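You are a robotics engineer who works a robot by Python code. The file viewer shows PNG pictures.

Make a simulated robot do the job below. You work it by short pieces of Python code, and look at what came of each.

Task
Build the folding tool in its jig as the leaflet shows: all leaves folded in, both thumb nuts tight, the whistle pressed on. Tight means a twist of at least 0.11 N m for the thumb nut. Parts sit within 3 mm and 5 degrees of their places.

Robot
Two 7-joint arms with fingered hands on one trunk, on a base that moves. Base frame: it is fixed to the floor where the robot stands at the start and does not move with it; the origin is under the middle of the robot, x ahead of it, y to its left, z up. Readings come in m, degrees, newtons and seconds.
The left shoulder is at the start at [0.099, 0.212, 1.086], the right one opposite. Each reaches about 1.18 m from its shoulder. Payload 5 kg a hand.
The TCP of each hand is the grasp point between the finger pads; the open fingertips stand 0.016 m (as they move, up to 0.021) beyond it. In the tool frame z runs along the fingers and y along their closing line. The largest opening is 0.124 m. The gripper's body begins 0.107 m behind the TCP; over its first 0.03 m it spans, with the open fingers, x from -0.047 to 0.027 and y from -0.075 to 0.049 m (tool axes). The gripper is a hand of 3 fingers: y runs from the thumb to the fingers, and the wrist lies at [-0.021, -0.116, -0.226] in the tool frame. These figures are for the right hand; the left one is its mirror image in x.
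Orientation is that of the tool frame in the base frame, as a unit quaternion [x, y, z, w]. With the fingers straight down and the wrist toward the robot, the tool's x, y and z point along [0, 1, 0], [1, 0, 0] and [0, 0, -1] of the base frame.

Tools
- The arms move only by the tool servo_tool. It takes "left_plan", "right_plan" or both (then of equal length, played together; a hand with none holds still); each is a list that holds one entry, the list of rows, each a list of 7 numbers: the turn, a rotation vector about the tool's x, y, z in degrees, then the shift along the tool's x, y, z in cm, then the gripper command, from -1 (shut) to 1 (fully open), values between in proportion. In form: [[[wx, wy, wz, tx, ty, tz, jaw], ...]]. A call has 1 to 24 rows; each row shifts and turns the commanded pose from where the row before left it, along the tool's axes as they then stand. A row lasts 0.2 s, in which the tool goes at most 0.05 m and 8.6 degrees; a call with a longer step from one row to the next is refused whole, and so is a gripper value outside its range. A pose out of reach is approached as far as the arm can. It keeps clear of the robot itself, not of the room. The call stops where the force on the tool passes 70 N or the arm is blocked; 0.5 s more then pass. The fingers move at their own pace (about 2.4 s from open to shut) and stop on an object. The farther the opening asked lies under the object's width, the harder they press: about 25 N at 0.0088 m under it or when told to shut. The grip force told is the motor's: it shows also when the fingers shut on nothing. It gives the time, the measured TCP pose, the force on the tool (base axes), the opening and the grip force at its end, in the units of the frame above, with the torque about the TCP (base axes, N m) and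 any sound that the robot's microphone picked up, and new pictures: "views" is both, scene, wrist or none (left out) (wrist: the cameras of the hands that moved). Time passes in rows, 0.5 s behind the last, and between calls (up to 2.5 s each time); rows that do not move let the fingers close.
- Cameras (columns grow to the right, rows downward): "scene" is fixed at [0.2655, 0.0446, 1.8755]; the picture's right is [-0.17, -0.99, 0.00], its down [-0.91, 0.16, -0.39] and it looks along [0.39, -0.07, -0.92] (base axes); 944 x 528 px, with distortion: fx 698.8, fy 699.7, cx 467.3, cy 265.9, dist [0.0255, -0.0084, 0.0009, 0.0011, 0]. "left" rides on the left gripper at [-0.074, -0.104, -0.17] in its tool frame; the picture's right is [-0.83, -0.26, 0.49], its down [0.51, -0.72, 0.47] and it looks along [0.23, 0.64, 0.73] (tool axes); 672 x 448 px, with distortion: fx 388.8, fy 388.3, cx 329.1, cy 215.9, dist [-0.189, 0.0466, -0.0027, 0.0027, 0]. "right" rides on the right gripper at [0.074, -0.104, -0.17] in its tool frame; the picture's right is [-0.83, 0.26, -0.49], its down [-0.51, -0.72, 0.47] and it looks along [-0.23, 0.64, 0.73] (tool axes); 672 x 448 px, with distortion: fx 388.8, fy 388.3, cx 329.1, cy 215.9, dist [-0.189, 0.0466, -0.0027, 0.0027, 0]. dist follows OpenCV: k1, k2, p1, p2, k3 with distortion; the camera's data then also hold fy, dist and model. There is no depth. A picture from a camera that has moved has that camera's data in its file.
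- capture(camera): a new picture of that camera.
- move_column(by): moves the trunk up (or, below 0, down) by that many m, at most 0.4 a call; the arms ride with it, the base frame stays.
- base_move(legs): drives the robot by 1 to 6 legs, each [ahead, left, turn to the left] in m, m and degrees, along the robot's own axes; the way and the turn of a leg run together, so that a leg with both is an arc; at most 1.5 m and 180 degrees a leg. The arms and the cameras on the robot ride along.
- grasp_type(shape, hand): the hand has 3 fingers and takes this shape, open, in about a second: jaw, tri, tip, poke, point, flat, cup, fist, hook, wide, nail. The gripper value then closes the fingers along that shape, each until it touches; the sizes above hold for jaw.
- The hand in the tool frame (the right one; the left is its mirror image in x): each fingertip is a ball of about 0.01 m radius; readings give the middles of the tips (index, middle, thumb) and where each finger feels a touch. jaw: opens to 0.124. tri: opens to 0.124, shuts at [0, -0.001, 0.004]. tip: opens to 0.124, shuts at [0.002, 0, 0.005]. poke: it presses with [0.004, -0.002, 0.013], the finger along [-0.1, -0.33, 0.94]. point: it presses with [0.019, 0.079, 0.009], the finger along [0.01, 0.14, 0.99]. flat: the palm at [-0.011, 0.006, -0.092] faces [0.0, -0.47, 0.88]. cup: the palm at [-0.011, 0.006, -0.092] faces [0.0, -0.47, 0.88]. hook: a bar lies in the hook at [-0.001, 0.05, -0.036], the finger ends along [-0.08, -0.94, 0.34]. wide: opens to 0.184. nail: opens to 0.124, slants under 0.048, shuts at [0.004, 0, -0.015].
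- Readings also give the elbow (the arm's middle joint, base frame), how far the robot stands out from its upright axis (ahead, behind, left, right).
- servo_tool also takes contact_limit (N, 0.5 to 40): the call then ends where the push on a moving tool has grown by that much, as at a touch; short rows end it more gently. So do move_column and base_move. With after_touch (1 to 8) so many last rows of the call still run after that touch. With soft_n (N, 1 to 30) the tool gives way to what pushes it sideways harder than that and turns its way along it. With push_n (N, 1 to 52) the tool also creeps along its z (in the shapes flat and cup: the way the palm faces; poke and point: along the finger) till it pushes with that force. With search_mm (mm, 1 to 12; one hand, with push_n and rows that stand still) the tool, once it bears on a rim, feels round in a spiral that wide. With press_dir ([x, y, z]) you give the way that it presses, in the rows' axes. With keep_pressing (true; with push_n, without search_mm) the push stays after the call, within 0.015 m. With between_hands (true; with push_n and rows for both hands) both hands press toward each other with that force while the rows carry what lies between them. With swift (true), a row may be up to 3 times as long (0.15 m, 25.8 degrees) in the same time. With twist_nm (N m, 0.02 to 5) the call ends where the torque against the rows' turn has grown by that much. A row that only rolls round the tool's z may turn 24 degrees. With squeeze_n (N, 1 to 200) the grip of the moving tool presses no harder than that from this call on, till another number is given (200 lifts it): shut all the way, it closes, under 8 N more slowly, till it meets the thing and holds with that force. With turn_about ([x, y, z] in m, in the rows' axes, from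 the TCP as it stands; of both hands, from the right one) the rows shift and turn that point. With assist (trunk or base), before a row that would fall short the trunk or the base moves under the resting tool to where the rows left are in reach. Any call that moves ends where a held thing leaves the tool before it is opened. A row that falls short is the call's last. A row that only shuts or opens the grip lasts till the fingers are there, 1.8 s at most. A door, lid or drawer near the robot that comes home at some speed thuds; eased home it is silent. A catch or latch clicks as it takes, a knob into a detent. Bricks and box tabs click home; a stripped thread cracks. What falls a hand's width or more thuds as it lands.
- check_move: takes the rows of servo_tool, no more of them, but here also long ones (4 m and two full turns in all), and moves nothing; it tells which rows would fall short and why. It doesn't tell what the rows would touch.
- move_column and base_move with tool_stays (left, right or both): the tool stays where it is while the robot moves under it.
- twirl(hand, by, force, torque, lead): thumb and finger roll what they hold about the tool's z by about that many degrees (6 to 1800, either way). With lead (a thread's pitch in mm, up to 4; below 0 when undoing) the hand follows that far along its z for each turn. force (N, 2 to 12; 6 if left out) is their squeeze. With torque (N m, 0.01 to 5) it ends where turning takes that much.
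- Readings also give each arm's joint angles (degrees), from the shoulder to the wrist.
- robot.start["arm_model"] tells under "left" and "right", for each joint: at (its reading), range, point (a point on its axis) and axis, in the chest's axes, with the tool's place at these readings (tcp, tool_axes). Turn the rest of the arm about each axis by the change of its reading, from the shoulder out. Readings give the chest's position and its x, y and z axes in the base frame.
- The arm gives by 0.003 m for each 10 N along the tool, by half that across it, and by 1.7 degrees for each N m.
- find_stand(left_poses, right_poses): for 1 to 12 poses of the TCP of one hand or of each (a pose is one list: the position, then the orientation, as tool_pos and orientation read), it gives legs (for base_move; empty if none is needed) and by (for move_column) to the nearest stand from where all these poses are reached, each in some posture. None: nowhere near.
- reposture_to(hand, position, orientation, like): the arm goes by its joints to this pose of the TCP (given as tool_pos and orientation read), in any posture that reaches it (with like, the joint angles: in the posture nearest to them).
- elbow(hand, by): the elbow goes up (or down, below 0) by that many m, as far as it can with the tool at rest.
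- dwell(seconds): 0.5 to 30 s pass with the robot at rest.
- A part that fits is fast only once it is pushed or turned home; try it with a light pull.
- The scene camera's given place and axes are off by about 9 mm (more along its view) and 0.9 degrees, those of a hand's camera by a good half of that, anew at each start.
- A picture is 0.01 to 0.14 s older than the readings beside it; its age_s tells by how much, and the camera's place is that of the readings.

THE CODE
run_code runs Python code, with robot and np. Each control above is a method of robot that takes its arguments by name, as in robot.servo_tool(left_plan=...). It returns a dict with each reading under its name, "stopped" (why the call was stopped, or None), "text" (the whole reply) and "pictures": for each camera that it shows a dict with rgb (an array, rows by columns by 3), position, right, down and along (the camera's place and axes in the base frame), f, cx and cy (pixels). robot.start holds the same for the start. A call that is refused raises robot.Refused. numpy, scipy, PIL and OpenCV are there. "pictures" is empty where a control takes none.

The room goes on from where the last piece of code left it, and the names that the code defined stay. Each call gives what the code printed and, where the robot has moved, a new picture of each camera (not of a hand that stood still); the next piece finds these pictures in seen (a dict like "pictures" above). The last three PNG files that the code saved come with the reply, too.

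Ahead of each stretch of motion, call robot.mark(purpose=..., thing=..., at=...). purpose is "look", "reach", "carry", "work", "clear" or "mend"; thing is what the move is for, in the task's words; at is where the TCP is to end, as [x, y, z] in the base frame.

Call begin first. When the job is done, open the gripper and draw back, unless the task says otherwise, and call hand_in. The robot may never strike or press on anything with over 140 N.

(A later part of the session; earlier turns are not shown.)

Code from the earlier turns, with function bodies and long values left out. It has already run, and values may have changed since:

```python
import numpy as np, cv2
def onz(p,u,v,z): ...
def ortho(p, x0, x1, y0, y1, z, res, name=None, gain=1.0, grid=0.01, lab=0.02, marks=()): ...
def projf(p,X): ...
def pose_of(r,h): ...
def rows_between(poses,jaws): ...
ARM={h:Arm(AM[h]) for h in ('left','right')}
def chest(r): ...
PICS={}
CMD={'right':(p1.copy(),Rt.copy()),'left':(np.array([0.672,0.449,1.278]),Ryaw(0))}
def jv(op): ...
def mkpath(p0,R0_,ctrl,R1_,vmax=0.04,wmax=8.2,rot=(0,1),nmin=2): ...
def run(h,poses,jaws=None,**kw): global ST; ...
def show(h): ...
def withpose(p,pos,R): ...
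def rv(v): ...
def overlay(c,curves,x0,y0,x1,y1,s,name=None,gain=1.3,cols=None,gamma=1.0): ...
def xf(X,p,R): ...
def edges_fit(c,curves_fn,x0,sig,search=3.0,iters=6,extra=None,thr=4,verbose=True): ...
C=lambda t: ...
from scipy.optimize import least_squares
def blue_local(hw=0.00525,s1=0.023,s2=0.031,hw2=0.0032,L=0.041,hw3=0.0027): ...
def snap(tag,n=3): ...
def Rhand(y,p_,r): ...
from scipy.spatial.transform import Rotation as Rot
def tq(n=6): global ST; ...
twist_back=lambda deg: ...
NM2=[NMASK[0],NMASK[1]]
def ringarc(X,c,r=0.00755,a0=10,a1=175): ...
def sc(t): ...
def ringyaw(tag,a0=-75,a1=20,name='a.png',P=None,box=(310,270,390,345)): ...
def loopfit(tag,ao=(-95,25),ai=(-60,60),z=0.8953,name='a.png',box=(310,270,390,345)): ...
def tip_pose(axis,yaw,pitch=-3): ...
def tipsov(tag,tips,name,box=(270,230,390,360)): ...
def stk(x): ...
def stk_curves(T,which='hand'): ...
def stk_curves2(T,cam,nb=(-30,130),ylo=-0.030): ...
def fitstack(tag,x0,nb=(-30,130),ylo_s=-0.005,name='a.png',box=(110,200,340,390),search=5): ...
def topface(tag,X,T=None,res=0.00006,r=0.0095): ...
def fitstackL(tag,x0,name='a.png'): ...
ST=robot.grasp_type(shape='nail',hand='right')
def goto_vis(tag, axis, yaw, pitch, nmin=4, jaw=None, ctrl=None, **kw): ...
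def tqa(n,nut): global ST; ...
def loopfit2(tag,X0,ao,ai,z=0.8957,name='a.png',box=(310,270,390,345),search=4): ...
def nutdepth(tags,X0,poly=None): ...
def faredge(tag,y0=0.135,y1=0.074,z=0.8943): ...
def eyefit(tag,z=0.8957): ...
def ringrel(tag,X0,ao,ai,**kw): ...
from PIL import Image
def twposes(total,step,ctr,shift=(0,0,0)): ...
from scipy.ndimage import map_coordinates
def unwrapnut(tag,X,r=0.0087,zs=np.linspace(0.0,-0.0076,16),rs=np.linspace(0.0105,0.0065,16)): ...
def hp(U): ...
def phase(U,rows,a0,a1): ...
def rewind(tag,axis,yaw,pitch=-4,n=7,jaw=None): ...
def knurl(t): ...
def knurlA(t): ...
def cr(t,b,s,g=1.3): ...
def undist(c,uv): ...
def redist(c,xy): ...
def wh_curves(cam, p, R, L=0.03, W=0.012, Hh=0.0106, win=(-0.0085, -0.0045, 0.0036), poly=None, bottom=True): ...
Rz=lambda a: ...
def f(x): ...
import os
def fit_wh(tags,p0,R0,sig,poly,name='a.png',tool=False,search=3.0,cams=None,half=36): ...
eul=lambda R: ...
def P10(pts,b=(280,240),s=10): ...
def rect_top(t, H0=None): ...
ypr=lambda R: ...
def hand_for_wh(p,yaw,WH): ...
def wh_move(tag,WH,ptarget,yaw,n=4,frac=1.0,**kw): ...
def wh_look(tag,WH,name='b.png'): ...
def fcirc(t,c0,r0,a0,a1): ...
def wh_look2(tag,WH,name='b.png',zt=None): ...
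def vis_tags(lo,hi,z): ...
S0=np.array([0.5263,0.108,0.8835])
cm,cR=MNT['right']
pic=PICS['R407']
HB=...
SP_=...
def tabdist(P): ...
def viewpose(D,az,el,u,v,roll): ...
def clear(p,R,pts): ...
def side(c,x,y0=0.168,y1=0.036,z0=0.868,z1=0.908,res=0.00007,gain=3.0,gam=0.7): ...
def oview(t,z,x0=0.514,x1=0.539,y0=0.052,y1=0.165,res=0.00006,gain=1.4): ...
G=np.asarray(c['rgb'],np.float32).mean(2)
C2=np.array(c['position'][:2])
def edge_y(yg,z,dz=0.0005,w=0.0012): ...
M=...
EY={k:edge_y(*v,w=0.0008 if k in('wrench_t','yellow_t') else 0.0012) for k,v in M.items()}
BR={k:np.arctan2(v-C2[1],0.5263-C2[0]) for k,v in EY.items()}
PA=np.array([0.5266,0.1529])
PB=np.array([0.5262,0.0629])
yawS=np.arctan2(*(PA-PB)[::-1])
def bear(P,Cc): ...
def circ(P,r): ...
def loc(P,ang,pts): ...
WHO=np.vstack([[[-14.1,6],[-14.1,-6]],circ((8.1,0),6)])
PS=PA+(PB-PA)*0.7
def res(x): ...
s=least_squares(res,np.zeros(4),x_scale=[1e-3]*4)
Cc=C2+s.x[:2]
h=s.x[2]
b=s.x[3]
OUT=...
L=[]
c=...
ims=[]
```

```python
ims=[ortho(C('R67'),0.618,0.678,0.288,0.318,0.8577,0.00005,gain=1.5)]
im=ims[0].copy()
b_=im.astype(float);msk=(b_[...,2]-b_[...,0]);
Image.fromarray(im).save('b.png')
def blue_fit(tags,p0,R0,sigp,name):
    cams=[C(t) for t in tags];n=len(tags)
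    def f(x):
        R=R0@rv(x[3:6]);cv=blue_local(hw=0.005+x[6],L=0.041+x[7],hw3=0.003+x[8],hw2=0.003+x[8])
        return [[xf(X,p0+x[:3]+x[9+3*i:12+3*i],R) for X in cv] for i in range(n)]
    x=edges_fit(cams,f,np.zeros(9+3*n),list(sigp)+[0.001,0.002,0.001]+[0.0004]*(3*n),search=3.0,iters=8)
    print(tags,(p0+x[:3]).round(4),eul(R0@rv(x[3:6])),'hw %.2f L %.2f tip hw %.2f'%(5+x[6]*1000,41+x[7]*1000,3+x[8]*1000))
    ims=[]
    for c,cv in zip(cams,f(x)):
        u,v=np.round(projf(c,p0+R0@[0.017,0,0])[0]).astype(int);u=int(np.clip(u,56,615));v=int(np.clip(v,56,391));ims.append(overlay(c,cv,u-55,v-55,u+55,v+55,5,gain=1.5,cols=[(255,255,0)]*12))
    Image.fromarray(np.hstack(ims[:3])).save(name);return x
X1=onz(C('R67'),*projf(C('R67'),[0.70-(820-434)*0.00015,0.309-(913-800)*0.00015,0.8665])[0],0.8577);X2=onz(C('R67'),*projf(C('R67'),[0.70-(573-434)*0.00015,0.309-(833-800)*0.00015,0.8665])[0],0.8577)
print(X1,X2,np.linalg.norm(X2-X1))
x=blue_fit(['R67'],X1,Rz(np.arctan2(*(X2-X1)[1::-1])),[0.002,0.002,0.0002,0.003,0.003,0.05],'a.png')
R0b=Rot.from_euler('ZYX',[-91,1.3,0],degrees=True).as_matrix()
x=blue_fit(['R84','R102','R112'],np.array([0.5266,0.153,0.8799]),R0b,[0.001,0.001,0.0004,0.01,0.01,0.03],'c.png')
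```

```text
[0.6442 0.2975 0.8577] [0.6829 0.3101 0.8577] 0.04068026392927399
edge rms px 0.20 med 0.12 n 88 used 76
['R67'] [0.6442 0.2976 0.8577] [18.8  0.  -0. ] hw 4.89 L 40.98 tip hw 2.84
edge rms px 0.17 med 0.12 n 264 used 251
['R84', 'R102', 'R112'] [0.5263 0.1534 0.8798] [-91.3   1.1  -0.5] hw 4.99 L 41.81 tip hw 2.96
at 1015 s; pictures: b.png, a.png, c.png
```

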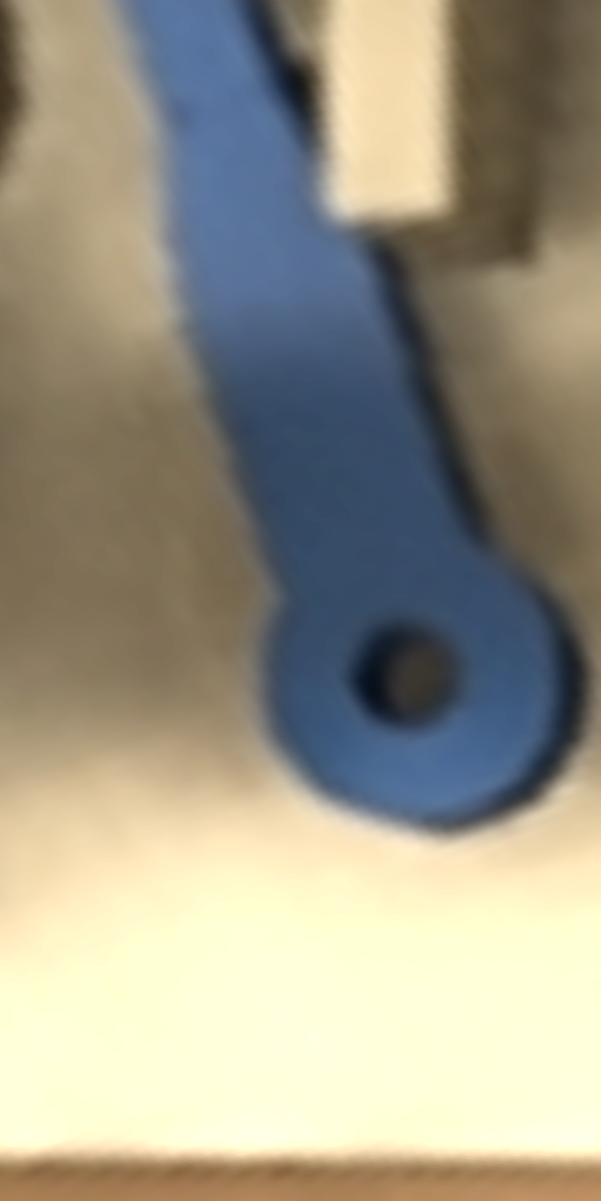

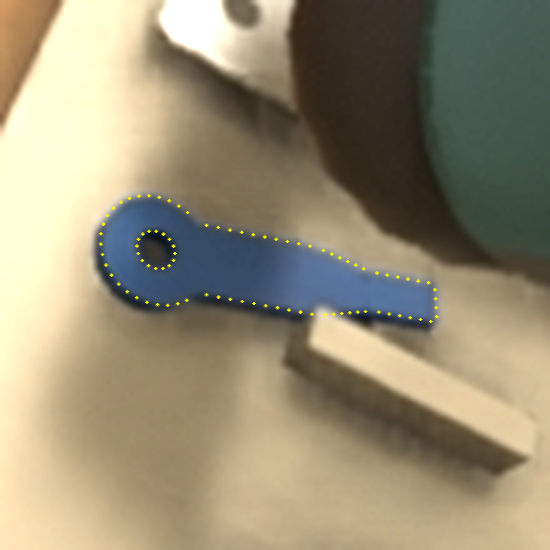

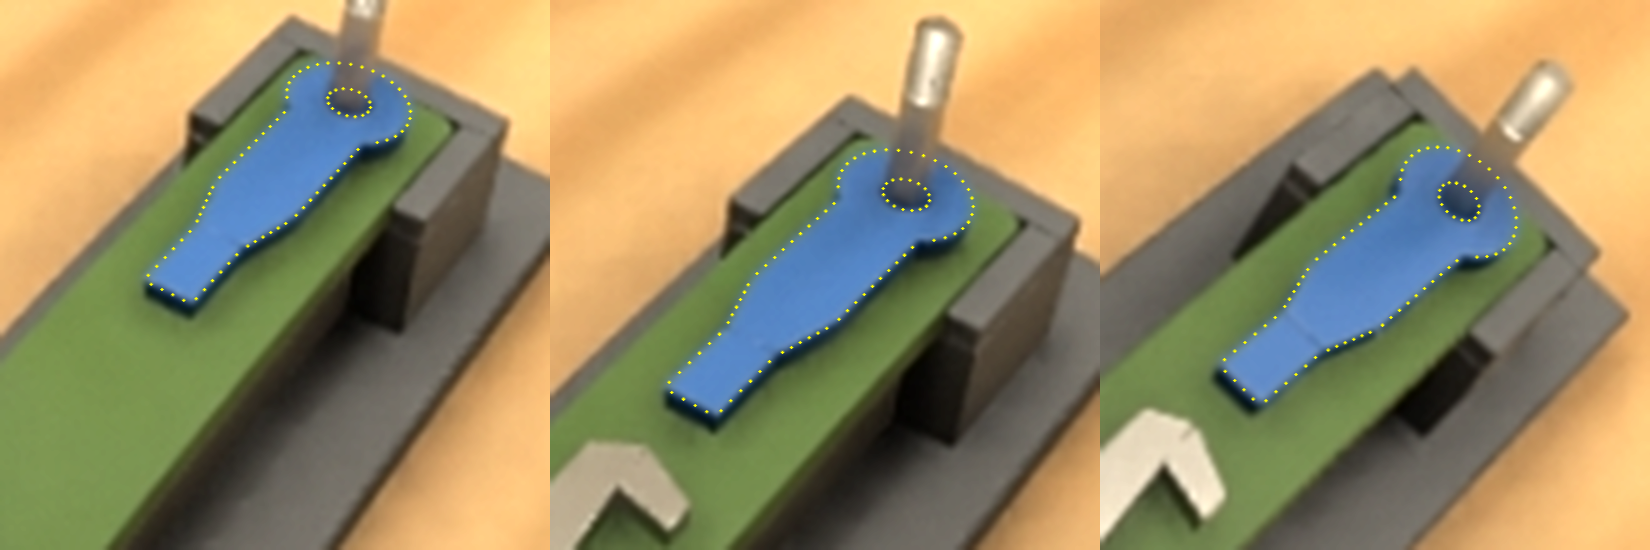

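```python
chs=chest(ST);q0=np.array(ST['right_joint angles']);p0,R0_=pose_of(ST,'right');print(chs[0])
res=[]
for az in (155,165,175,185):
  for D in (0.15,0.18):
    for u in (70,135,200):
      for v in (110,180,250,320):
        for roll in range(-30,31,15):
            p,R,Cw=viewpose(D,az,0.5,u,v,roll)
            H_=HB@R.T+p
            if tabdist(H_).min()<0.025 or np.linalg.norm(H_[:,None]-SP_[None],axis=2).min()<0.035: continue
            c=withpose(pic,Cw,R@cR);K=np.array([[0.5263,y,z] for y in (0.05,0.08,0.11,0.14,0.165) for z in (0.868,0.906)]);uv=projf(c,K)
            if uv.min()<8 or uv[:,0].max()>660 or uv[:,1].max()>438: continue
            if any(cv2.pointPolygonTest(np.float32(NM2[0]),(float(a),float(b)),True)>-6 for a,b in uv): continue
            res.append((np.degrees(Rot.from_matrix(R@R0_.T).magnitude()),az,D,u,v,roll))
res.sort();print(len(res));out=[];cnt={}
for r_ in res:
    if cnt.get(r_[1],0)>=7: continue
    p,R,Cw=viewpose(r_[2],r_[1],0.5,*r_[3:]);q=q0.copy();w=Rot.from_matrix(R@R0_.T).as_rotvec()
    for k in np.linspace(0.25,1,4):
        q,e,m,pts=ARM['right'].ik(p0+(p-p0)*k,rv(w*k)@R0_,q,chs,null=0.1,it=40)
    if e<1e-3:
        cnt[r_[1]]=cnt.get(r_[1],0)+1
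        ct,cs=clear(p,R,pts);out.append((r_,p,R,q));print(np.round(r_,2),p.round(3),'margin %.0f'%m,'table %.3f stack %.3f'%(ct,cs),'wrist',pts[5].round(2),'elbow',pts[3].round(2),q.round(0))
```

```text
[-0.0527  0.1121  1.1902]
46
[ 15.79 185.     0.18  70.   250.     0.  ] [0.516 0.071 1.005] margin 7 table 0.071 stack 0.043 wrist [0.27 0.04 0.95] elbow [ 0.26 -0.4   0.95] [ 84.  43. -90. 137. -59. -81.  32.]
[ 23.47 185.     0.18  70.   180.     0.  ] [0.511 0.043 1.004] margin 7 table 0.071 stack 0.050 wrist [0.26 0.06 0.95] elbow [ 0.25 -0.39  0.92] [ 79.  41. -85. 137. -61. -87.  26.]
[ 24.34 175.     0.15  70.   250.     0.  ] [0.539 0.073 1.006] margin 12 table 0.044 stack 0.036 wrist [0.29 0.09 0.95] elbow [ 0.28 -0.35  0.92] [ 81.  36. -84. 132. -59. -86.  24.]
[ 24.34 175.     0.18  70.   250.     0.  ] [0.51  0.076 1.006] margin 9 table 0.071 stack 0.051 wrist [0.26 0.09 0.95] elbow [ 0.26 -0.35  0.9 ] [ 77.  36. -84. 135. -62. -87.  21.]
[ 26.06 185.     0.18 135.   180.   -15.  ] [0.525 0.068 0.991] margin 8 table 0.071 stack 0.044 wrist [0.27 0.08 0.97] elbow [ 0.28 -0.37  0.94] [ 84.  38. -88. 136. -49. -88.  12.]
[ 26.4  175.     0.18 135.   250.   -15.  ] [0.528 0.098 0.985] margin 10 table 0.071 stack 0.040 wrist [0.27 0.11 0.97] elbow [ 0.3  -0.33  0.92] [ 83.  33. -86. 134. -47. -89.   9.]
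[ 31.36 175.     0.18 135.   180.     0.  ] [0.515 0.043 0.977] margin 10 table 0.063 stack 0.039 wrist [0.27 0.1  0.96] elbow [ 0.24 -0.33  0.86] [ 71.  33. -76. 134. -56. -93.  16.]
[ 31.77 165.     0.18 135.   250.     0.  ] [0.52  0.074 0.979] margin 12 table 0.065 stack 0.037 wrist [0.27 0.13 0.96] elbow [ 0.25 -0.29  0.84] [ 70.  28. -75. 132. -58. -93.  13.]
[ 32.2  185.     0.18 135.   250.   -30.  ] [0.527 0.125 0.984] margin 9 table 0.071 stack 0.045 wrist [0.28 0.09 0.97] elbow [ 0.32 -0.35  0.98] [ 92.  36. -95. 135. -40. -81.   3.]
[ 32.2  185.     0.15 135.   250.   -30.  ] [0.557 0.127 0.984] margin 12 table 0.044 stack 0.040 wrist [0.31 0.09 0.97] elbow [ 0.33 -0.35  1.  ] [ 95.  36. -95. 132. -38. -79.   6.]
[ 32.29 155.     0.18 135.   320.     0.  ] [0.529 0.103 0.982] margin 16 table 0.056 stack 0.035 wrist [0.28 0.16 0.96] elbow [ 0.26 -0.26  0.83] [ 70.  24. -74. 128. -59. -92.  11.]
[ 32.84 175.     0.18  70.   180.     0.  ] [0.5   0.049 1.005] margin 10 table 0.071 stack 0.062 wrist [0.26 0.1  0.95] elbow [ 0.23 -0.33  0.85] [ 70.  33. -77. 134. -66. -91.  14.]
[ 33.66 165.     0.15  70.   250.     0.  ] [0.534 0.073 1.006] margin 15 table 0.040 stack 0.040 wrist [0.29 0.13 0.95] elbow [ 0.26 -0.3   0.86] [ 73.  29. -77. 129. -64. -90.  13.]
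[ 33.66 165.     0.18  70.   250.     0.  ] [0.505 0.081 1.007] margin 13 table 0.066 stack 0.060 wrist [0.26 0.14 0.95] elbow [ 0.24 -0.29  0.84] [ 69.  28. -76. 131. -67. -90.  10.]
[ 34.69 175.     0.18 135.   180.   -15.  ] [0.518 0.069 0.991] margin 11 table 0.071 stack 0.051 wrist [0.27 0.12 0.97] elbow [ 0.27 -0.31  0.87] [ 75.  31. -79. 133. -54. -93.   1.]
[ 35.05 165.     0.18 135.   250.   -15.  ] [0.526 0.099 0.985] margin 14 table 0.066 stack 0.043 wrist [0.28 0.15 0.97] elbow [ 0.28 -0.28  0.86] [ 75.  26. -78. 130. -53. -94.  -1.]
[ 36.69 185.     0.15 135.   180.   -30.  ] [0.552 0.1   0.997] margin 13 table 0.044 stack 0.050 wrist [0.3  0.1  0.97] elbow [ 0.32 -0.34  0.96] [ 90.  35. -91. 131. -45. -86.   0.]
[ 36.69 185.     0.18 135.   180.   -30.  ] [0.522 0.097 0.998] margin 9 table 0.071 stack 0.058 wrist [0.27 0.1  0.97] elbow [ 0.3  -0.34  0.94] [ 87.  35. -90. 135. -47. -87.  -3.]
[ 36.93 175.     0.15 135.   250.   -30.  ] [0.56  0.122 0.984] margin 15 table 0.044 stack 0.039 wrist [0.31 0.13 0.97] elbow [ 0.33 -0.31  0.96] [ 90.  31. -90. 129. -39. -88.  -1.]
[ 41.36 165.     0.18 135.   180.     0.  ] [0.504 0.046 0.978] margin 13 table 0.064 stack 0.047 wrist [0.27 0.15 0.96] elbow [ 0.2  -0.26  0.79] [ 61.  23. -66. 131. -66. -94.   5.]
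[ 41.76 155.     0.18 135.   250.     0.  ] [0.514 0.076 0.979] margin 17 table 0.056 stack 0.042 wrist [0.28 0.18 0.96] elbow [ 0.21 -0.23  0.79] [ 61.  19. -66. 127. -67. -93.   4.]
[ 42.46 165.     0.18  70.   180.     0.  ] [0.491 0.056 1.006] margin 14 table 0.066 stack 0.072 wrist [0.26 0.15 0.95] elbow [ 0.2  -0.26  0.8 ] [ 62.  24. -69. 130. -74. -91.   3.]
[ 43.26 155.     0.15  70.   250.     0.  ] [0.529 0.075 1.007] margin 19 table 0.033 stack 0.047 wrist [0.3  0.17 0.95] elbow [ 0.24 -0.24  0.81] [ 66.  22. -70. 125. -71. -92.   4.]
[ 43.26 155.     0.18  70.   250.     0.  ] [0.501 0.087 1.007] margin 17 table 0.056 stack 0.067 wrist [0.27 0.18 0.95] elbow [ 0.22 -0.22  0.79] [ 63.  19. -69. 127. -74. -91.   0.]
[ 43.43 165.     0.15 135.   250.   -30.  ] [0.562 0.116 0.984] margin 18 table 0.040 stack 0.040 wrist [0.31 0.17 0.97] elbow [ 0.32 -0.27  0.91] [ 83.  25. -83. 126. -43. -95.  -9.]
[ 44.26 155.     0.18 135.   250.   -15.  ] [0.525 0.099 0.985] margin 19 table 0.056 stack 0.044 wrist [0.29 0.19 0.97] elbow [ 0.24 -0.21  0.8 ] [ 66.  18. -70. 125. -61. -95. -10.]
[ 51.02 155.     0.15 135.   250.   -30.  ] [0.563 0.11  0.983] margin 17 table 0.033 stack 0.041 wrist [0.33 0.2  0.97] elbow [ 0.29 -0.22  0.85] [ 76.  19. -75. 121. -51. -98. -17.]
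[ 51.02 155.     0.18 135.   250.   -30.  ] [0.536 0.123 0.984] margin 18 table 0.056 stack 0.046 wrist [0.3  0.21 0.97] elbow [ 0.27 -0.2   0.82] [ 71.  16. -73. 123. -55. -97. -22.]
at 1015 s; pictures: none, as the robot has not moved
```

```python
pv,Rv,Cv=viewpose(0.175,165,0.0,125,240,-15);print(pv,Cv)
CMD['right']=(p0.copy(),R0_.copy())
ps=mkpath(p0,R0_,[(p0+pv)/2+[-0.005,0,0.012],pv],Rv,0.016,5.5,(0,1.0),4);print(len(ps))
q=q0.copy()
for p,R in ps:
    q,e,m,pts=ARM['right'].ik(p,R,q,chs,null=0.0);ct,cs=clear(p,R,pts)
    print(p.round(3),'rot %.0f'%np.degrees(Rot.from_matrix(R@R0_.T).magnitude()),'table %.3f stack %.3f'%(ct,cs),'cam',(p+R@cm).round(3),'wrist',pts[5].round(2),'elbow',pts[3].round(2),'m %.0f'%m)
r=robot.check_move(right_plan=[rows_between(ps,[jv(0.021)]*(len(ps)-1))]);print(r['text'])
```

```text
[0.5265 0.0954 0.99  ] [0.3573 0.1533 0.8835]
10
[0.559 0.016 0.976] rot 0 table 0.049 stack 0.039 cam [ 0.372 -0.003  0.887] wrist [ 0.32 -0.06  0.96] elbow [ 0.28 -0.46  1.15] m 9
[0.558 0.018 0.977] rot 2 table 0.050 stack 0.039 cam [0.371 0.003 0.887] wrist [ 0.31 -0.06  0.96] elbow [ 0.28 -0.46  1.15] m 8
[0.555 0.024 0.979] rot 6 table 0.054 stack 0.038 cam [0.368 0.019 0.889] wrist [ 0.31 -0.03  0.97] elbow [ 0.3  -0.44  1.15] m 8
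[0.55  0.034 0.983] rot 11 table 0.059 stack 0.037 cam [0.364 0.04  0.891] wrist [ 0.3  -0.    0.97] elbow [ 0.33 -0.41  1.14] m 7
[0.544 0.047 0.987] rot 16 table 0.064 stack 0.032 cam [0.359 0.064 0.893] wrist [0.29 0.03 0.97] elbow [ 0.35 -0.38  1.13] m 7
[0.538 0.061 0.99 ] rot 21 table 0.067 stack 0.033 cam [0.356 0.087 0.893] wrist [0.28 0.06 0.97] elbow [ 0.37 -0.35  1.12] m 8
[0.533 0.075 0.991] rot 25 table 0.068 stack 0.039 cam [0.354 0.111 0.892] wrist [0.28 0.09 0.97] elbow [ 0.39 -0.32  1.11] m 7
[0.529 0.086 0.991] rot 30 table 0.066 stack 0.044 cam [0.354 0.132 0.889] wrist [0.28 0.12 0.97] elbow [ 0.4  -0.28  1.1 ] m 1
[0.527 0.093 0.99 ] rot 35 table 0.063 stack 0.047 cam [0.356 0.148 0.885] wrist [0.28 0.14 0.97] elbow [ 0.39 -0.27  1.06] m 0
[0.527 0.095 0.99 ] rot 36 table 0.061 stack 0.047 cam [0.357 0.153 0.884] wrist [0.28 0.15 0.96] elbow [ 0.39 -0.27  1.04] m 0
every row is in reach
right fingertips at the last pose, as now bent (base frame): [[0.53, 0.12, 0.994], [0.478, 0.125, 1.001], [0.502, 0.09, 0.98]]
at 1015 s; pictures: scene
```

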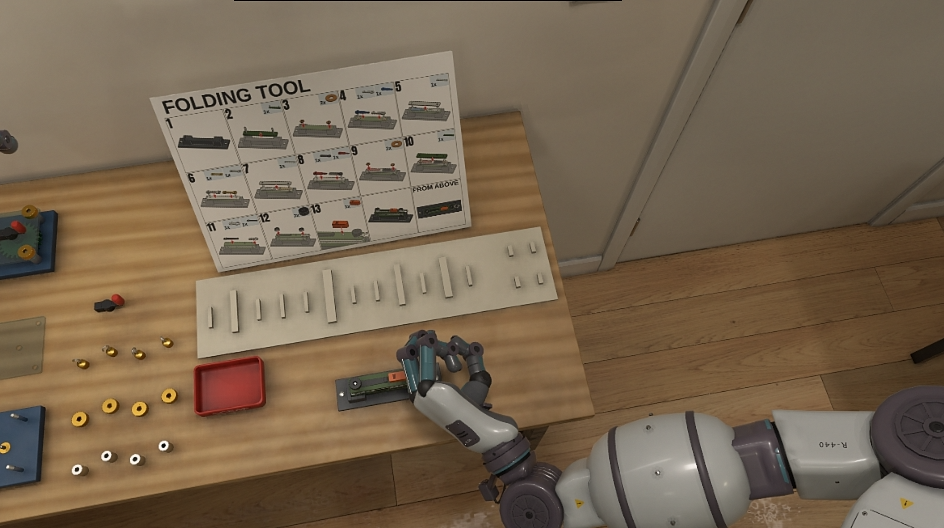

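```python
robot.mark(purpose='look',thing='leaves of the folding tool',at=[float(v) for v in pv.round(4)])
run('right',ps,jv(0.021))
show('right')
snap('R409',n=6)
c=C('R409');print(c['position'])
Image.fromarray(np.vstack([side(c,0.5263,gain=1.6,gam=0.8),side(c,0.5263,y0=0.135,y1=0.135-0.132/3,z0=0.874,z1=0.892,res=0.00007/3,gain=2.5,gam=0.7)[:,:1886]])).save('a.png')
```

```text
t 1017.5 right [0.5272 0.096  0.9901] -cmd mm [0.7 0.6 0.1] ypr [ 49.82 -21.68 -90.41] F [0.5, -0.3, 0.4] T [-0.02, 0.0, 0.01] open 0.021 grip 0.1
   q [100.5, 25.8, -102.7, 129.9, -41.0, -112.8, 16.0] elbow [0.383, -0.2767, 1.0106] tips [[0.0045, 0.0211, -0.0133], [-0.0129, -0.0042, -0.0562], [0.0025, -0.0227, -0.0163]]
    ["right joints allow a turn about the tool's z of: [190.0, -200.0]"]
[0.3575 0.1547 0.8848]
at 1017 s; pictures: scene, right, a.png
```

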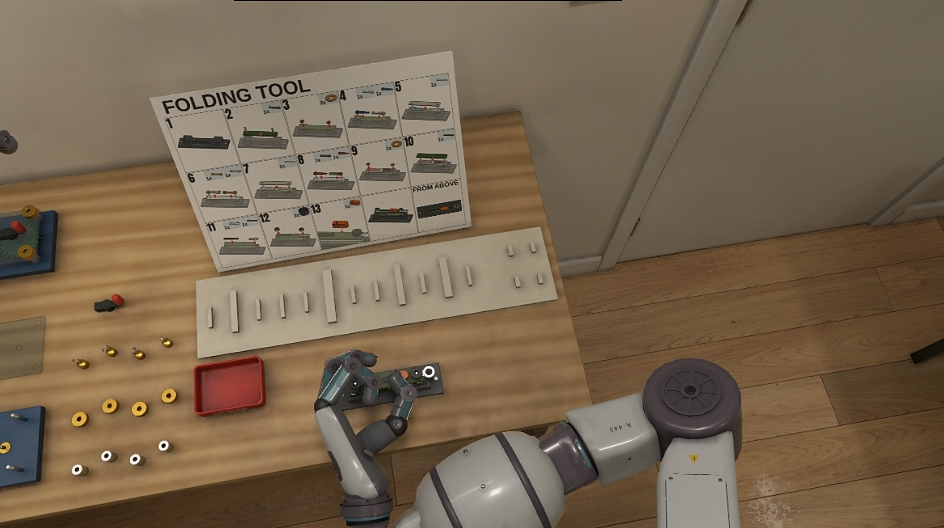

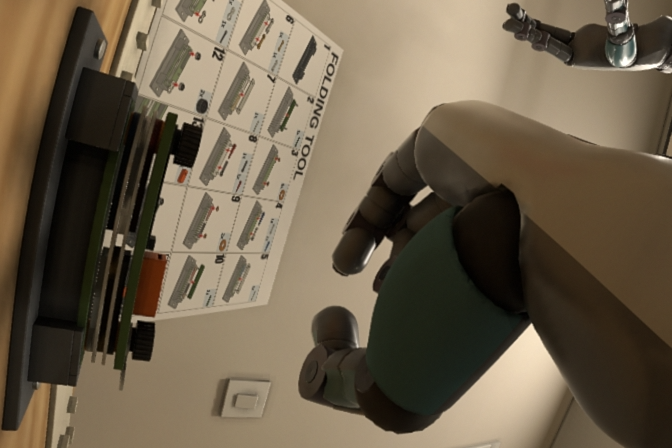

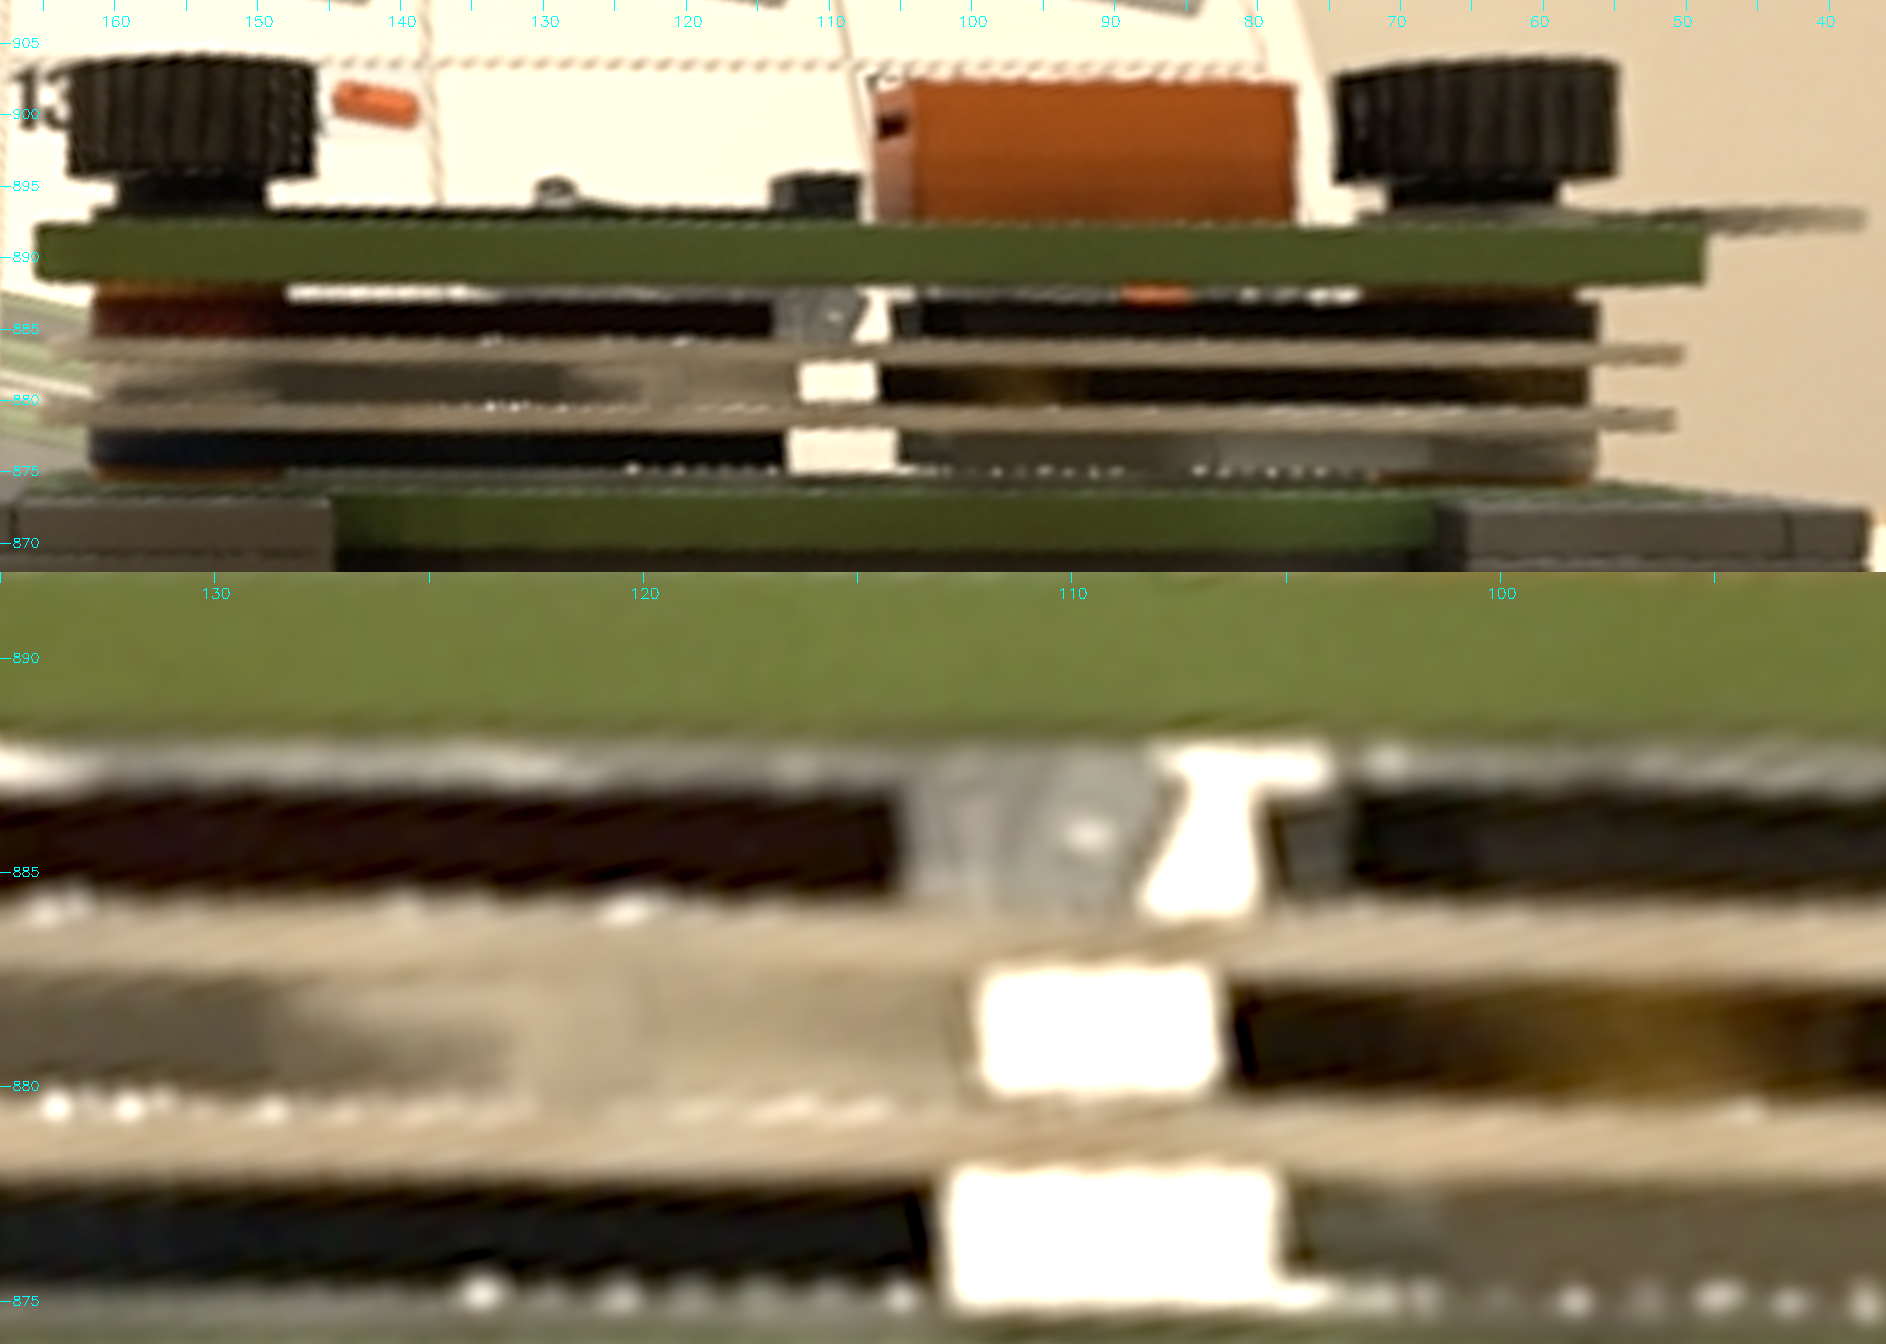

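```python
def edges_of(tag,M,gam):
    c=C(tag);G=(np.asarray(c['rgb'],np.float32).mean(2)/255)**gam;C2=np.array(c['position'][:2]);out={};ys_={}
    for k,(yg,z) in M.items():
        w=0.0008 if k in('wrench_t','yellow_t','file_t') else 0.0011
        ys=np.arange(yg+w+0.0005,yg-w-0.0005,-0.00002);pr=0;dz=0.0005 if not k.startswith(('na','nb')) else 0.0008
        for zz in np.linspace(z-dz,z+dz,7):
            uv=projf(c,np.c_[np.full(len(ys),0.5263),ys,np.full(len(ys),zz)]);pr=pr+map_coordinates(G,[uv[:,1],uv[:,0]],order=3)
        d=np.abs(np.gradient(pr));d[:25]=0;d[-25:]=0;wt=np.clip(d-0.6*d.max(),0,None);y=(wt*ys).sum()/wt.sum();ys_[k]=round(float(y)*1000,2);out[k]=np.arctan2(y-C2[1],0.5263-C2[0])
    return C2,out,ys_
M8={k:v for k,v in M.items() if not k.startswith('wh')} if 'naL' in M else None
M8.update({'kaL':(0.1624,0.8962),'kaR':(0.147,0.8958),'kbL':(0.0702,0.896),'kbR':(0.0586,0.896)})
M9={'naL':(0.1632,0.897),'naR':(0.146,0.899),'nbL':(0.0745,0.899),'nbR':(0.0548,0.899),'kaL':(0.16,0.8945),'kaR':(0.1493,0.8945),'kbL':(0.0708,0.8946),'kbR':(0.0588,0.8946),
'red_h':(0.1616,0.8857),'wrench_h':(0.162,0.8812),'blue_h':(0.1618,0.8767),'file_h':(0.056,0.8855),'yellow_h':(0.0567,0.8812),'opener_h':(0.0562,0.8765),
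'red_t':(0.114,0.8857),'wrench_t':(0.1121,0.8813),'blue_t':(0.113,0.8767),'file_t':(0.1055,0.8857),'yellow_t':(0.1065,0.8813),'opener_t':(0.1052,0.8767)}
def shape(k,L):
    return {'red':[[L,0]],'wrench':[[L,6],[L,-6]],'blue':[[L,2.95],[L,-2.95]],'file':[[L,4],[L-1.5,5.5],[L,-4],[L-1.5,-5.5]],'yellow':circ((L-7.45,0),7.45)[::4],'opener':[[L,0],[L-3,5],[L-3.6,-7]]}[k]
LV=['red','wrench','blue','file','yellow','opener'];L0={'red':41.2,'wrench':41,'blue':41.05,'file':41,'yellow':41.4,'opener':41}
def solve(gam,sL=0.25,verbose=True):
    V=[edges_of('R408',M8,gam),edges_of('R409',M9,gam)]
    if verbose: print(V[0][2],'\n',V[1][2])
    def res(x):
        r=[];rn,rk,b=x[6]*1e-3+0.009,x[7]*1e-3+0.0055,x[8]*1e-3
        for i,(C2,B,_) in enumerate(V):
            Cc=C2+x[3*i:3*i+2]*1e-3;h=x[3*i+2]*1e-3;r+=[x[3*i]/1.0,x[3*i+1]/1.0,x[3*i+2]/4.0]
            def two(P,rr): d=P-Cc;a=np.arctan2(d[1],d[0]);w=np.arcsin(rr/np.linalg.norm(d));return a+w-b-h,a-w+b-h
            for k,P,rr in (('na',PA,rn),('nb',PB,rn),('ka',PA,rk),('kb',PB,rk)):
                l,r_=two(P,rr);r+=[(l-B[k+'L'])/0.0007,(r_-B[k+'R'])/0.0007]
            for j,k in enumerate(LV):
                Ls=j<3;P=(PA if Ls else PB)+x[9+4*j:11+4*j]*1e-3;ang=yawS+(np.pi if Ls else 0)+np.radians(x[11+4*j])
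                l,r_=two(P,0.0075);a=bear(loc(P,ang,shape(k,L0[k]+x[12+4*j])),Cc)
                r+=[((l if Ls else r_)-B[k+'_h'])/(0.002 if k=='wrench' else 0.0006),((a.min()+b if Ls else a.max()-b)-h-B[k+'_t'])/0.0006]
        for j in range(6): r+=[x[9+4*j]/0.4,x[10+4*j]/0.4,x[12+4*j]/sL]
        return np.r_[r,x[6]/0.5,x[7]/1,x[8]/0.6]
    s=least_squares(res,np.zeros(33));cov=np.linalg.inv(s.jac.T@s.jac);sd=np.sqrt(np.diag(cov));x=s.x
    print('gamma',gam,'chi2',round(2*s.cost,1),'cam',x[:6].round(2),'rn,rk,b',x[6:9].round(2))
    for j,k in enumerate(LV): print('  ',k,'hub',x[9+4*j:11+4*j].round(2),'L %.2f'%(L0[k]+x[12+4*j]),'angle %.1f +- %.1f'%(x[11+4*j],sd[11+4*j]))
    return s
s=solve(1.0);s=solve(2.2,verbose=False);s=solve(1.5,sL=2,verbose=False)
```

```text
{'naL': 167.77, 'naR': 142.43, 'nbL': 74.25, 'nbR': 54.79, 'red_h': 164.69, 'wrench_h': 165.22, 'blue_h': 165.69, 'file_h': 56.13, 'yellow_h': 56.88, 'opener_h': 56.38, 'red_t': 112.75, 'wrench_t': 110.01, 'blue_t': 113.53, 'file_t': 109.0, 'yellow_t': 108.35, 'opener_t': 106.21, 'kaL': 162.41, 'kaR': 146.96, 'kbL': 70.45, 'kbR': 58.43} 
 {'naL': 163.39, 'naR': 145.87, 'nbL': 74.72, 'nbR': 54.74, 'kaL': 160.03, 'kaR': 149.23, 'kbL': 71.09, 'kbR': 58.76, 'red_h': 161.69, 'wrench_h': 161.7, 'blue_h': 161.85, 'file_h': 55.98, 'yellow_h': 56.68, 'opener_h': 56.06, 'red_t': 113.83, 'wrench_t': 112.03, 'blue_t': 112.87, 'file_t': 105.87, 'yellow_t': 106.72, 'opener_t': 105.33}
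gamma 1.0 chi2 13.9 cam [ 0.43 -0.81 -2.24 -0.57 -1.3  -2.38] rn,rk,b [-0.04  0.07  0.69]
   red hub [ 0.37 -0.24] L 41.06 angle 0.6 +- 0.4
   wrench hub [-0.01 -0.2 ] L 41.04 angle -2.3 +- 0.7
   blue hub [-0.22 -0.07] L 40.86 angle -3.7 +- 0.4
   file hub [-0.19 -0.36] L 40.86 angle 2.7 +- 0.5
   yellow hub [-0.25  0.37] L 41.51 angle 0.5 +- 0.4
   opener hub [-0.34 -0.16] L 41.02 angle 0.7 +- 0.4
gamma 2.2 chi2 13.2 cam [ 0.37 -0.75 -2.7  -0.61 -1.09 -3.32] rn,rk,b [0.04 0.15 0.09]
   red hub [ 0.39 -0.19] L 41.19 angle 0.7 +- 0.4
   wrench hub [ 0.05 -0.2 ] L 41.02 angle -2.6 +- 0.7
   blue hub [-0.21  0.01] L 40.94 angle -3.5 +- 0.4
   file hub [-0.21 -0.39] L 40.93 angle 2.8 +- 0.5
   yellow hub [-0.2   0.35] L 41.54 angle 0.4 +- 0.4
   opener hub [-0.33 -0.1 ] L 41.05 angle 0.7 +- 0.4
gamma 1.5 chi2 10.9 cam [ 0.36 -0.78 -2.57 -0.54 -1.12 -3.32] rn,rk,b [-0.02  0.1   0.21]
   red hub [ 0.36 -0.26] L 41.04 angle 0.7 +- 0.4
   wrench hub [ 0.05 -0.2 ] L 40.99 angle -2.5 +- 0.8
   blue hub [-0.24 -0.09] L 40.80 angle -3.5 +- 0.5
   file hub [-0.2  -0.35] L 40.84 angle 2.8 +- 0.5
   yellow hub [-0.22  0.38] L 41.50 angle 0.5 +- 0.4
   opener hub [-0.34 -0.1 ] L 40.98 angle 0.6 +- 0.4
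at 1017 s; pictures: none, as the robot has not moved
```

```python
chs=chest(ST);q0=np.array(ST['right_joint angles']);p0,R0_=CMD['right']
Re=Rhand(45,-15,-45);pe=np.array([0.53,-0.11,1.10])
ps=mkpath(p0,R0_,[p0+[0,-0.01,0.07],pe],Re,0.035,7,(0.1,1.0),4);print(len(ps))
q=q0.copy()
for p,R in ps:
    q,e,m,pts=ARM['right'].ik(p,R,q,chs,null=0.0);ct,cs=clear(p,R,pts)
    print(p.round(3),'rot %.0f'%np.degrees(Rot.from_matrix(R@R0_.T).magnitude()),'table %.3f stack %.3f'%(ct,cs),'cam',(p+R@cm).round(3),'wrist',pts[5].round(2),'elbow',pts[3].round(2),'m %.0f'%m)
n=len(ps)-1;JW=[jv(0.021)]*2+[1.0]*(n-2)
r=robot.check_move(right_plan=[rows_between(ps,JW)]);print(r['text'])
```

```text
12
[0.527 0.095 0.99 ] rot 0 table 0.061 stack 0.047 cam [0.357 0.153 0.884] wrist [0.28 0.15 0.96] elbow [ 0.38 -0.28  1.01] m 2
[0.527 0.095 0.994] rot 0 table 0.063 stack 0.051 cam [0.357 0.152 0.888] wrist [0.28 0.15 0.97] elbow [ 0.38 -0.28  1.02] m 2
[0.527 0.09  1.007] rot 1 table 0.073 stack 0.061 cam [0.355 0.149 0.905] wrist [0.28 0.15 0.99] elbow [ 0.38 -0.28  1.02] m 3
[0.527 0.077 1.025] rot 6 table 0.100 stack 0.079 cam [0.348 0.137 0.937] wrist [0.28 0.13 1.02] elbow [ 0.37 -0.3   1.03] m 4
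[0.527 0.053 1.044] rot 12 table 0.132 stack 0.098 cam [0.341 0.113 0.973] wrist [0.28 0.1  1.06] elbow [ 0.36 -0.33  1.05] m 5
[0.528 0.023 1.06 ] rot 17 table 0.160 stack 0.120 cam [0.336 0.083 1.007] wrist [0.28 0.06 1.1 ] elbow [ 0.34 -0.37  1.06] m 1
[ 0.528 -0.009  1.073] rot 22 table 0.175 stack 0.141 cam [0.332 0.049 1.037] wrist [0.29 0.03 1.13] elbow [ 0.31 -0.41  1.08] m 0
[ 0.529 -0.041  1.083] rot 28 table 0.188 stack 0.163 cam [0.329 0.014 1.065] wrist [ 0.31 -0.02  1.16] elbow [ 0.28 -0.45  1.1 ] m 0
[ 0.529 -0.071  1.091] rot 33 table 0.198 stack 0.182 cam [ 0.328 -0.019  1.091] wrist [ 0.32 -0.06  1.19] elbow [ 0.24 -0.49  1.11] m 0
[ 0.53  -0.093  1.096] rot 38 table 0.206 stack 0.197 cam [ 0.328 -0.045  1.114] wrist [ 0.32 -0.09  1.22] elbow [ 0.21 -0.51  1.13] m 0
[ 0.53  -0.106  1.099] rot 43 table 0.212 stack 0.206 cam [ 0.329 -0.063  1.133] wrist [ 0.32 -0.11  1.23] elbow [ 0.18 -0.52  1.14] m 0
[ 0.53 -0.11  1.1 ] rot 45 table 0.214 stack 0.209 cam [ 0.33  -0.069  1.139] wrist [ 0.32 -0.12  1.24] elbow [ 0.18 -0.53  1.14] m 0
right hand would fall short: row 6, 7, 8, 9, 10, 11 (row 6: joint 4 at its end (1 is at the shoulder); short by 0.023 m and 3.0 degrees; another posture of the arm reaches the last pose; with assist the robot looks for a place from which the rows are in reach)
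right fingertips at the last pose, as now bent (base frame): [[0.534, -0.089, 1.112], [0.497, -0.102, 1.147], [0.504, -0.119, 1.103]]
at 1017 s; pictures: scene
```

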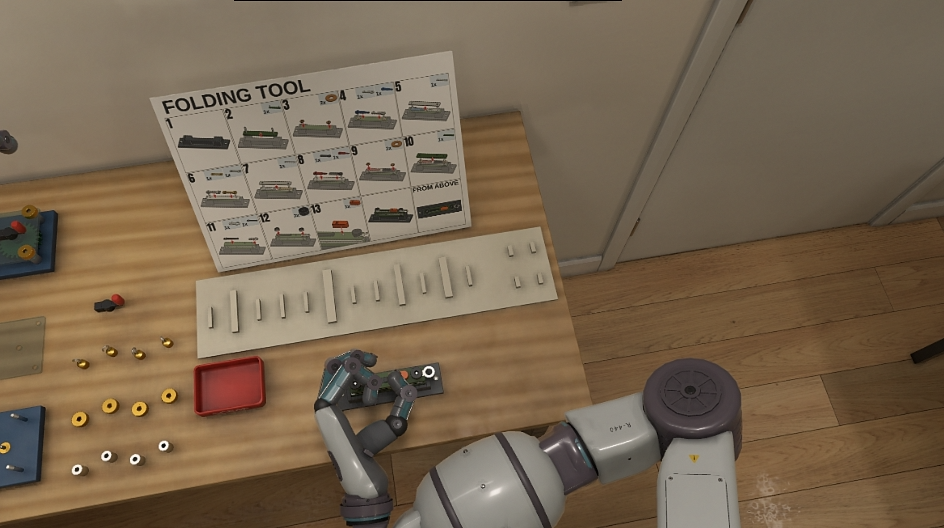

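```python
Re=Rhand(55,-15,-45);pe=np.array([0.60,-0.14,1.07])
ps=mkpath(p0,R0_,[p0+[0.02,-0.01,0.06],pe],Re,0.035,7,(0.1,1.0),4);print(len(ps))
q=q0.copy()
for p,R in ps:
    q,e,m,pts=ARM['right'].ik(p,R,q,chs,null=0.0);ct,cs=clear(p,R,pts)
    print(p.round(3),'rot %.0f'%np.degrees(Rot.from_matrix(R@R0_.T).magnitude()),'table %.3f stack %.3f'%(ct,cs),'wrist',pts[5].round(2),'elbow',pts[3].round(2),'m %.0f'%m)
n=len(ps)-1;JW=[jv(0.021)]*2+[1.0]*(n-2)
r=robot.check_move(right_plan=[rows_between(ps,JW)]);print(r['text'])
```

```text
13
[0.527 0.095 0.99 ] rot 0 table 0.061 stack 0.047 wrist [0.28 0.15 0.96] elbow [ 0.38 -0.28  1.01] m 2
[0.528 0.095 0.994] rot 0 table 0.061 stack 0.050 wrist [0.28 0.15 0.97] elbow [ 0.38 -0.28  1.02] m 2
[0.532 0.09  1.004] rot 1 table 0.066 stack 0.056 wrist [0.28 0.15 0.98] elbow [ 0.38 -0.28  1.02] m 3
[0.539 0.076 1.018] rot 5 table 0.083 stack 0.067 wrist [0.29 0.13 1.01] elbow [ 0.37 -0.31  1.04] m 6
[0.548 0.053 1.032] rot 10 table 0.106 stack 0.079 wrist [0.3  0.09 1.05] elbow [ 0.36 -0.35  1.05] m 7
[0.558 0.022 1.043] rot 16 table 0.128 stack 0.099 wrist [0.31 0.05 1.08] elbow [ 0.33 -0.39  1.07] m 5
[ 0.567 -0.011  1.052] rot 21 table 0.149 stack 0.121 wrist [0.32 0.01 1.11] elbow [ 0.3  -0.43  1.09] m 3
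[ 0.576 -0.043  1.058] rot 26 table 0.162 stack 0.144 wrist [ 0.33 -0.04  1.13] elbow [ 0.26 -0.47  1.11] m 3
[ 0.584 -0.076  1.063] rot 31 table 0.169 stack 0.167 wrist [ 0.35 -0.08  1.15] elbow [ 0.22 -0.5   1.13] m 4
[ 0.591 -0.104  1.066] rot 37 table 0.175 stack 0.187 wrist [ 0.36 -0.12  1.17] elbow [ 0.18 -0.53  1.15] m 6
[ 0.596 -0.124  1.069] rot 42 table 0.180 stack 0.201 wrist [ 0.37 -0.15  1.19] elbow [ 0.16 -0.54  1.16] m 8
[ 0.599 -0.136  1.07 ] rot 47 table 0.183 stack 0.209 wrist [ 0.39 -0.18  1.2 ] elbow [ 0.14 -0.55  1.17] m 10
[ 0.6  -0.14  1.07] rot 48 table 0.184 stack 0.212 wrist [ 0.39 -0.19  1.21] elbow [ 0.14 -0.55  1.17] m 11
every row is in reach
right fingertips at the last pose, as now bent (base frame): [[0.6, -0.118, 1.082], [0.565, -0.137, 1.117], [0.576, -0.153, 1.073]]
at 1017 s; pictures: scene
```

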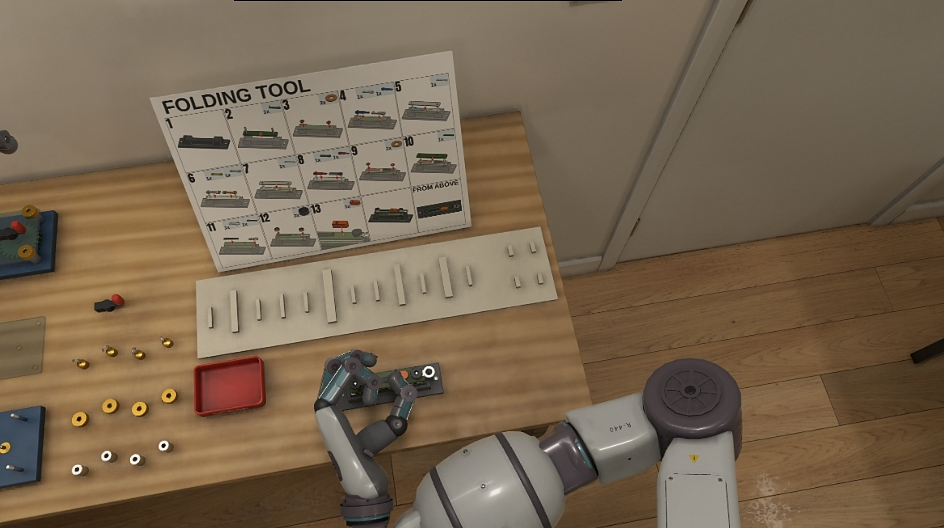

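```python
robot.mark(purpose='clear',thing='folding tool',at=[0.60,-0.14,1.07])
run('right',ps,JW)
show('right')
snap('R410',n=6)
Image.fromarray(cr('SR410',(325,350,455,420),14,1.4)).save('a.png')
c=C('R410');u,v=np.round(projf(c,S0)[0]).astype(int);print(u,v)
u=int(np.clip(u,70,600));v=int(np.clip(v,70,378))
Image.fromarray(cr('R410',(u-70,v-70,u+70,v+70),8,1.6)).save('b.png')
d=np.abs(np.asarray(PICS['SR410']['rgb'],float)-np.asarray(robot.start['pictures']['scene']['rgb'],float)).mean(2)
Image.fromarray(np.vstack([robot.start['pictures']['scene']['rgb'],np.clip(np.dstack([d]*3)*4,0,255).astype(np.uint8)])).save('c.png')
```

```text
t 1020.1 right [ 0.5989 -0.1411  1.0708] -cmd mm [-1.1 -1.1  0.8] ypr [ 54.86 -15.3  -44.9 ] F [0.4, -0.2, 1.2] T [0.03, -0.03, -0.01] open 0.121 grip 0.0
   q [105.6, 72.5, -68.6, 133.0, 38.6, -51.8, 10.8] elbow [0.1401, -0.5457, 1.1459] tips [[-0.0001, 0.0688, 0.0044], [-0.0129, -0.0042, -0.0562], [0.0005, -0.073, 0.0016]]
    ["right joints allow a turn about the tool's z of: [180.0, -230.0]"]
-4 -48
at 1020 s; pictures: scene, right, a.png, b.png, c.png
```

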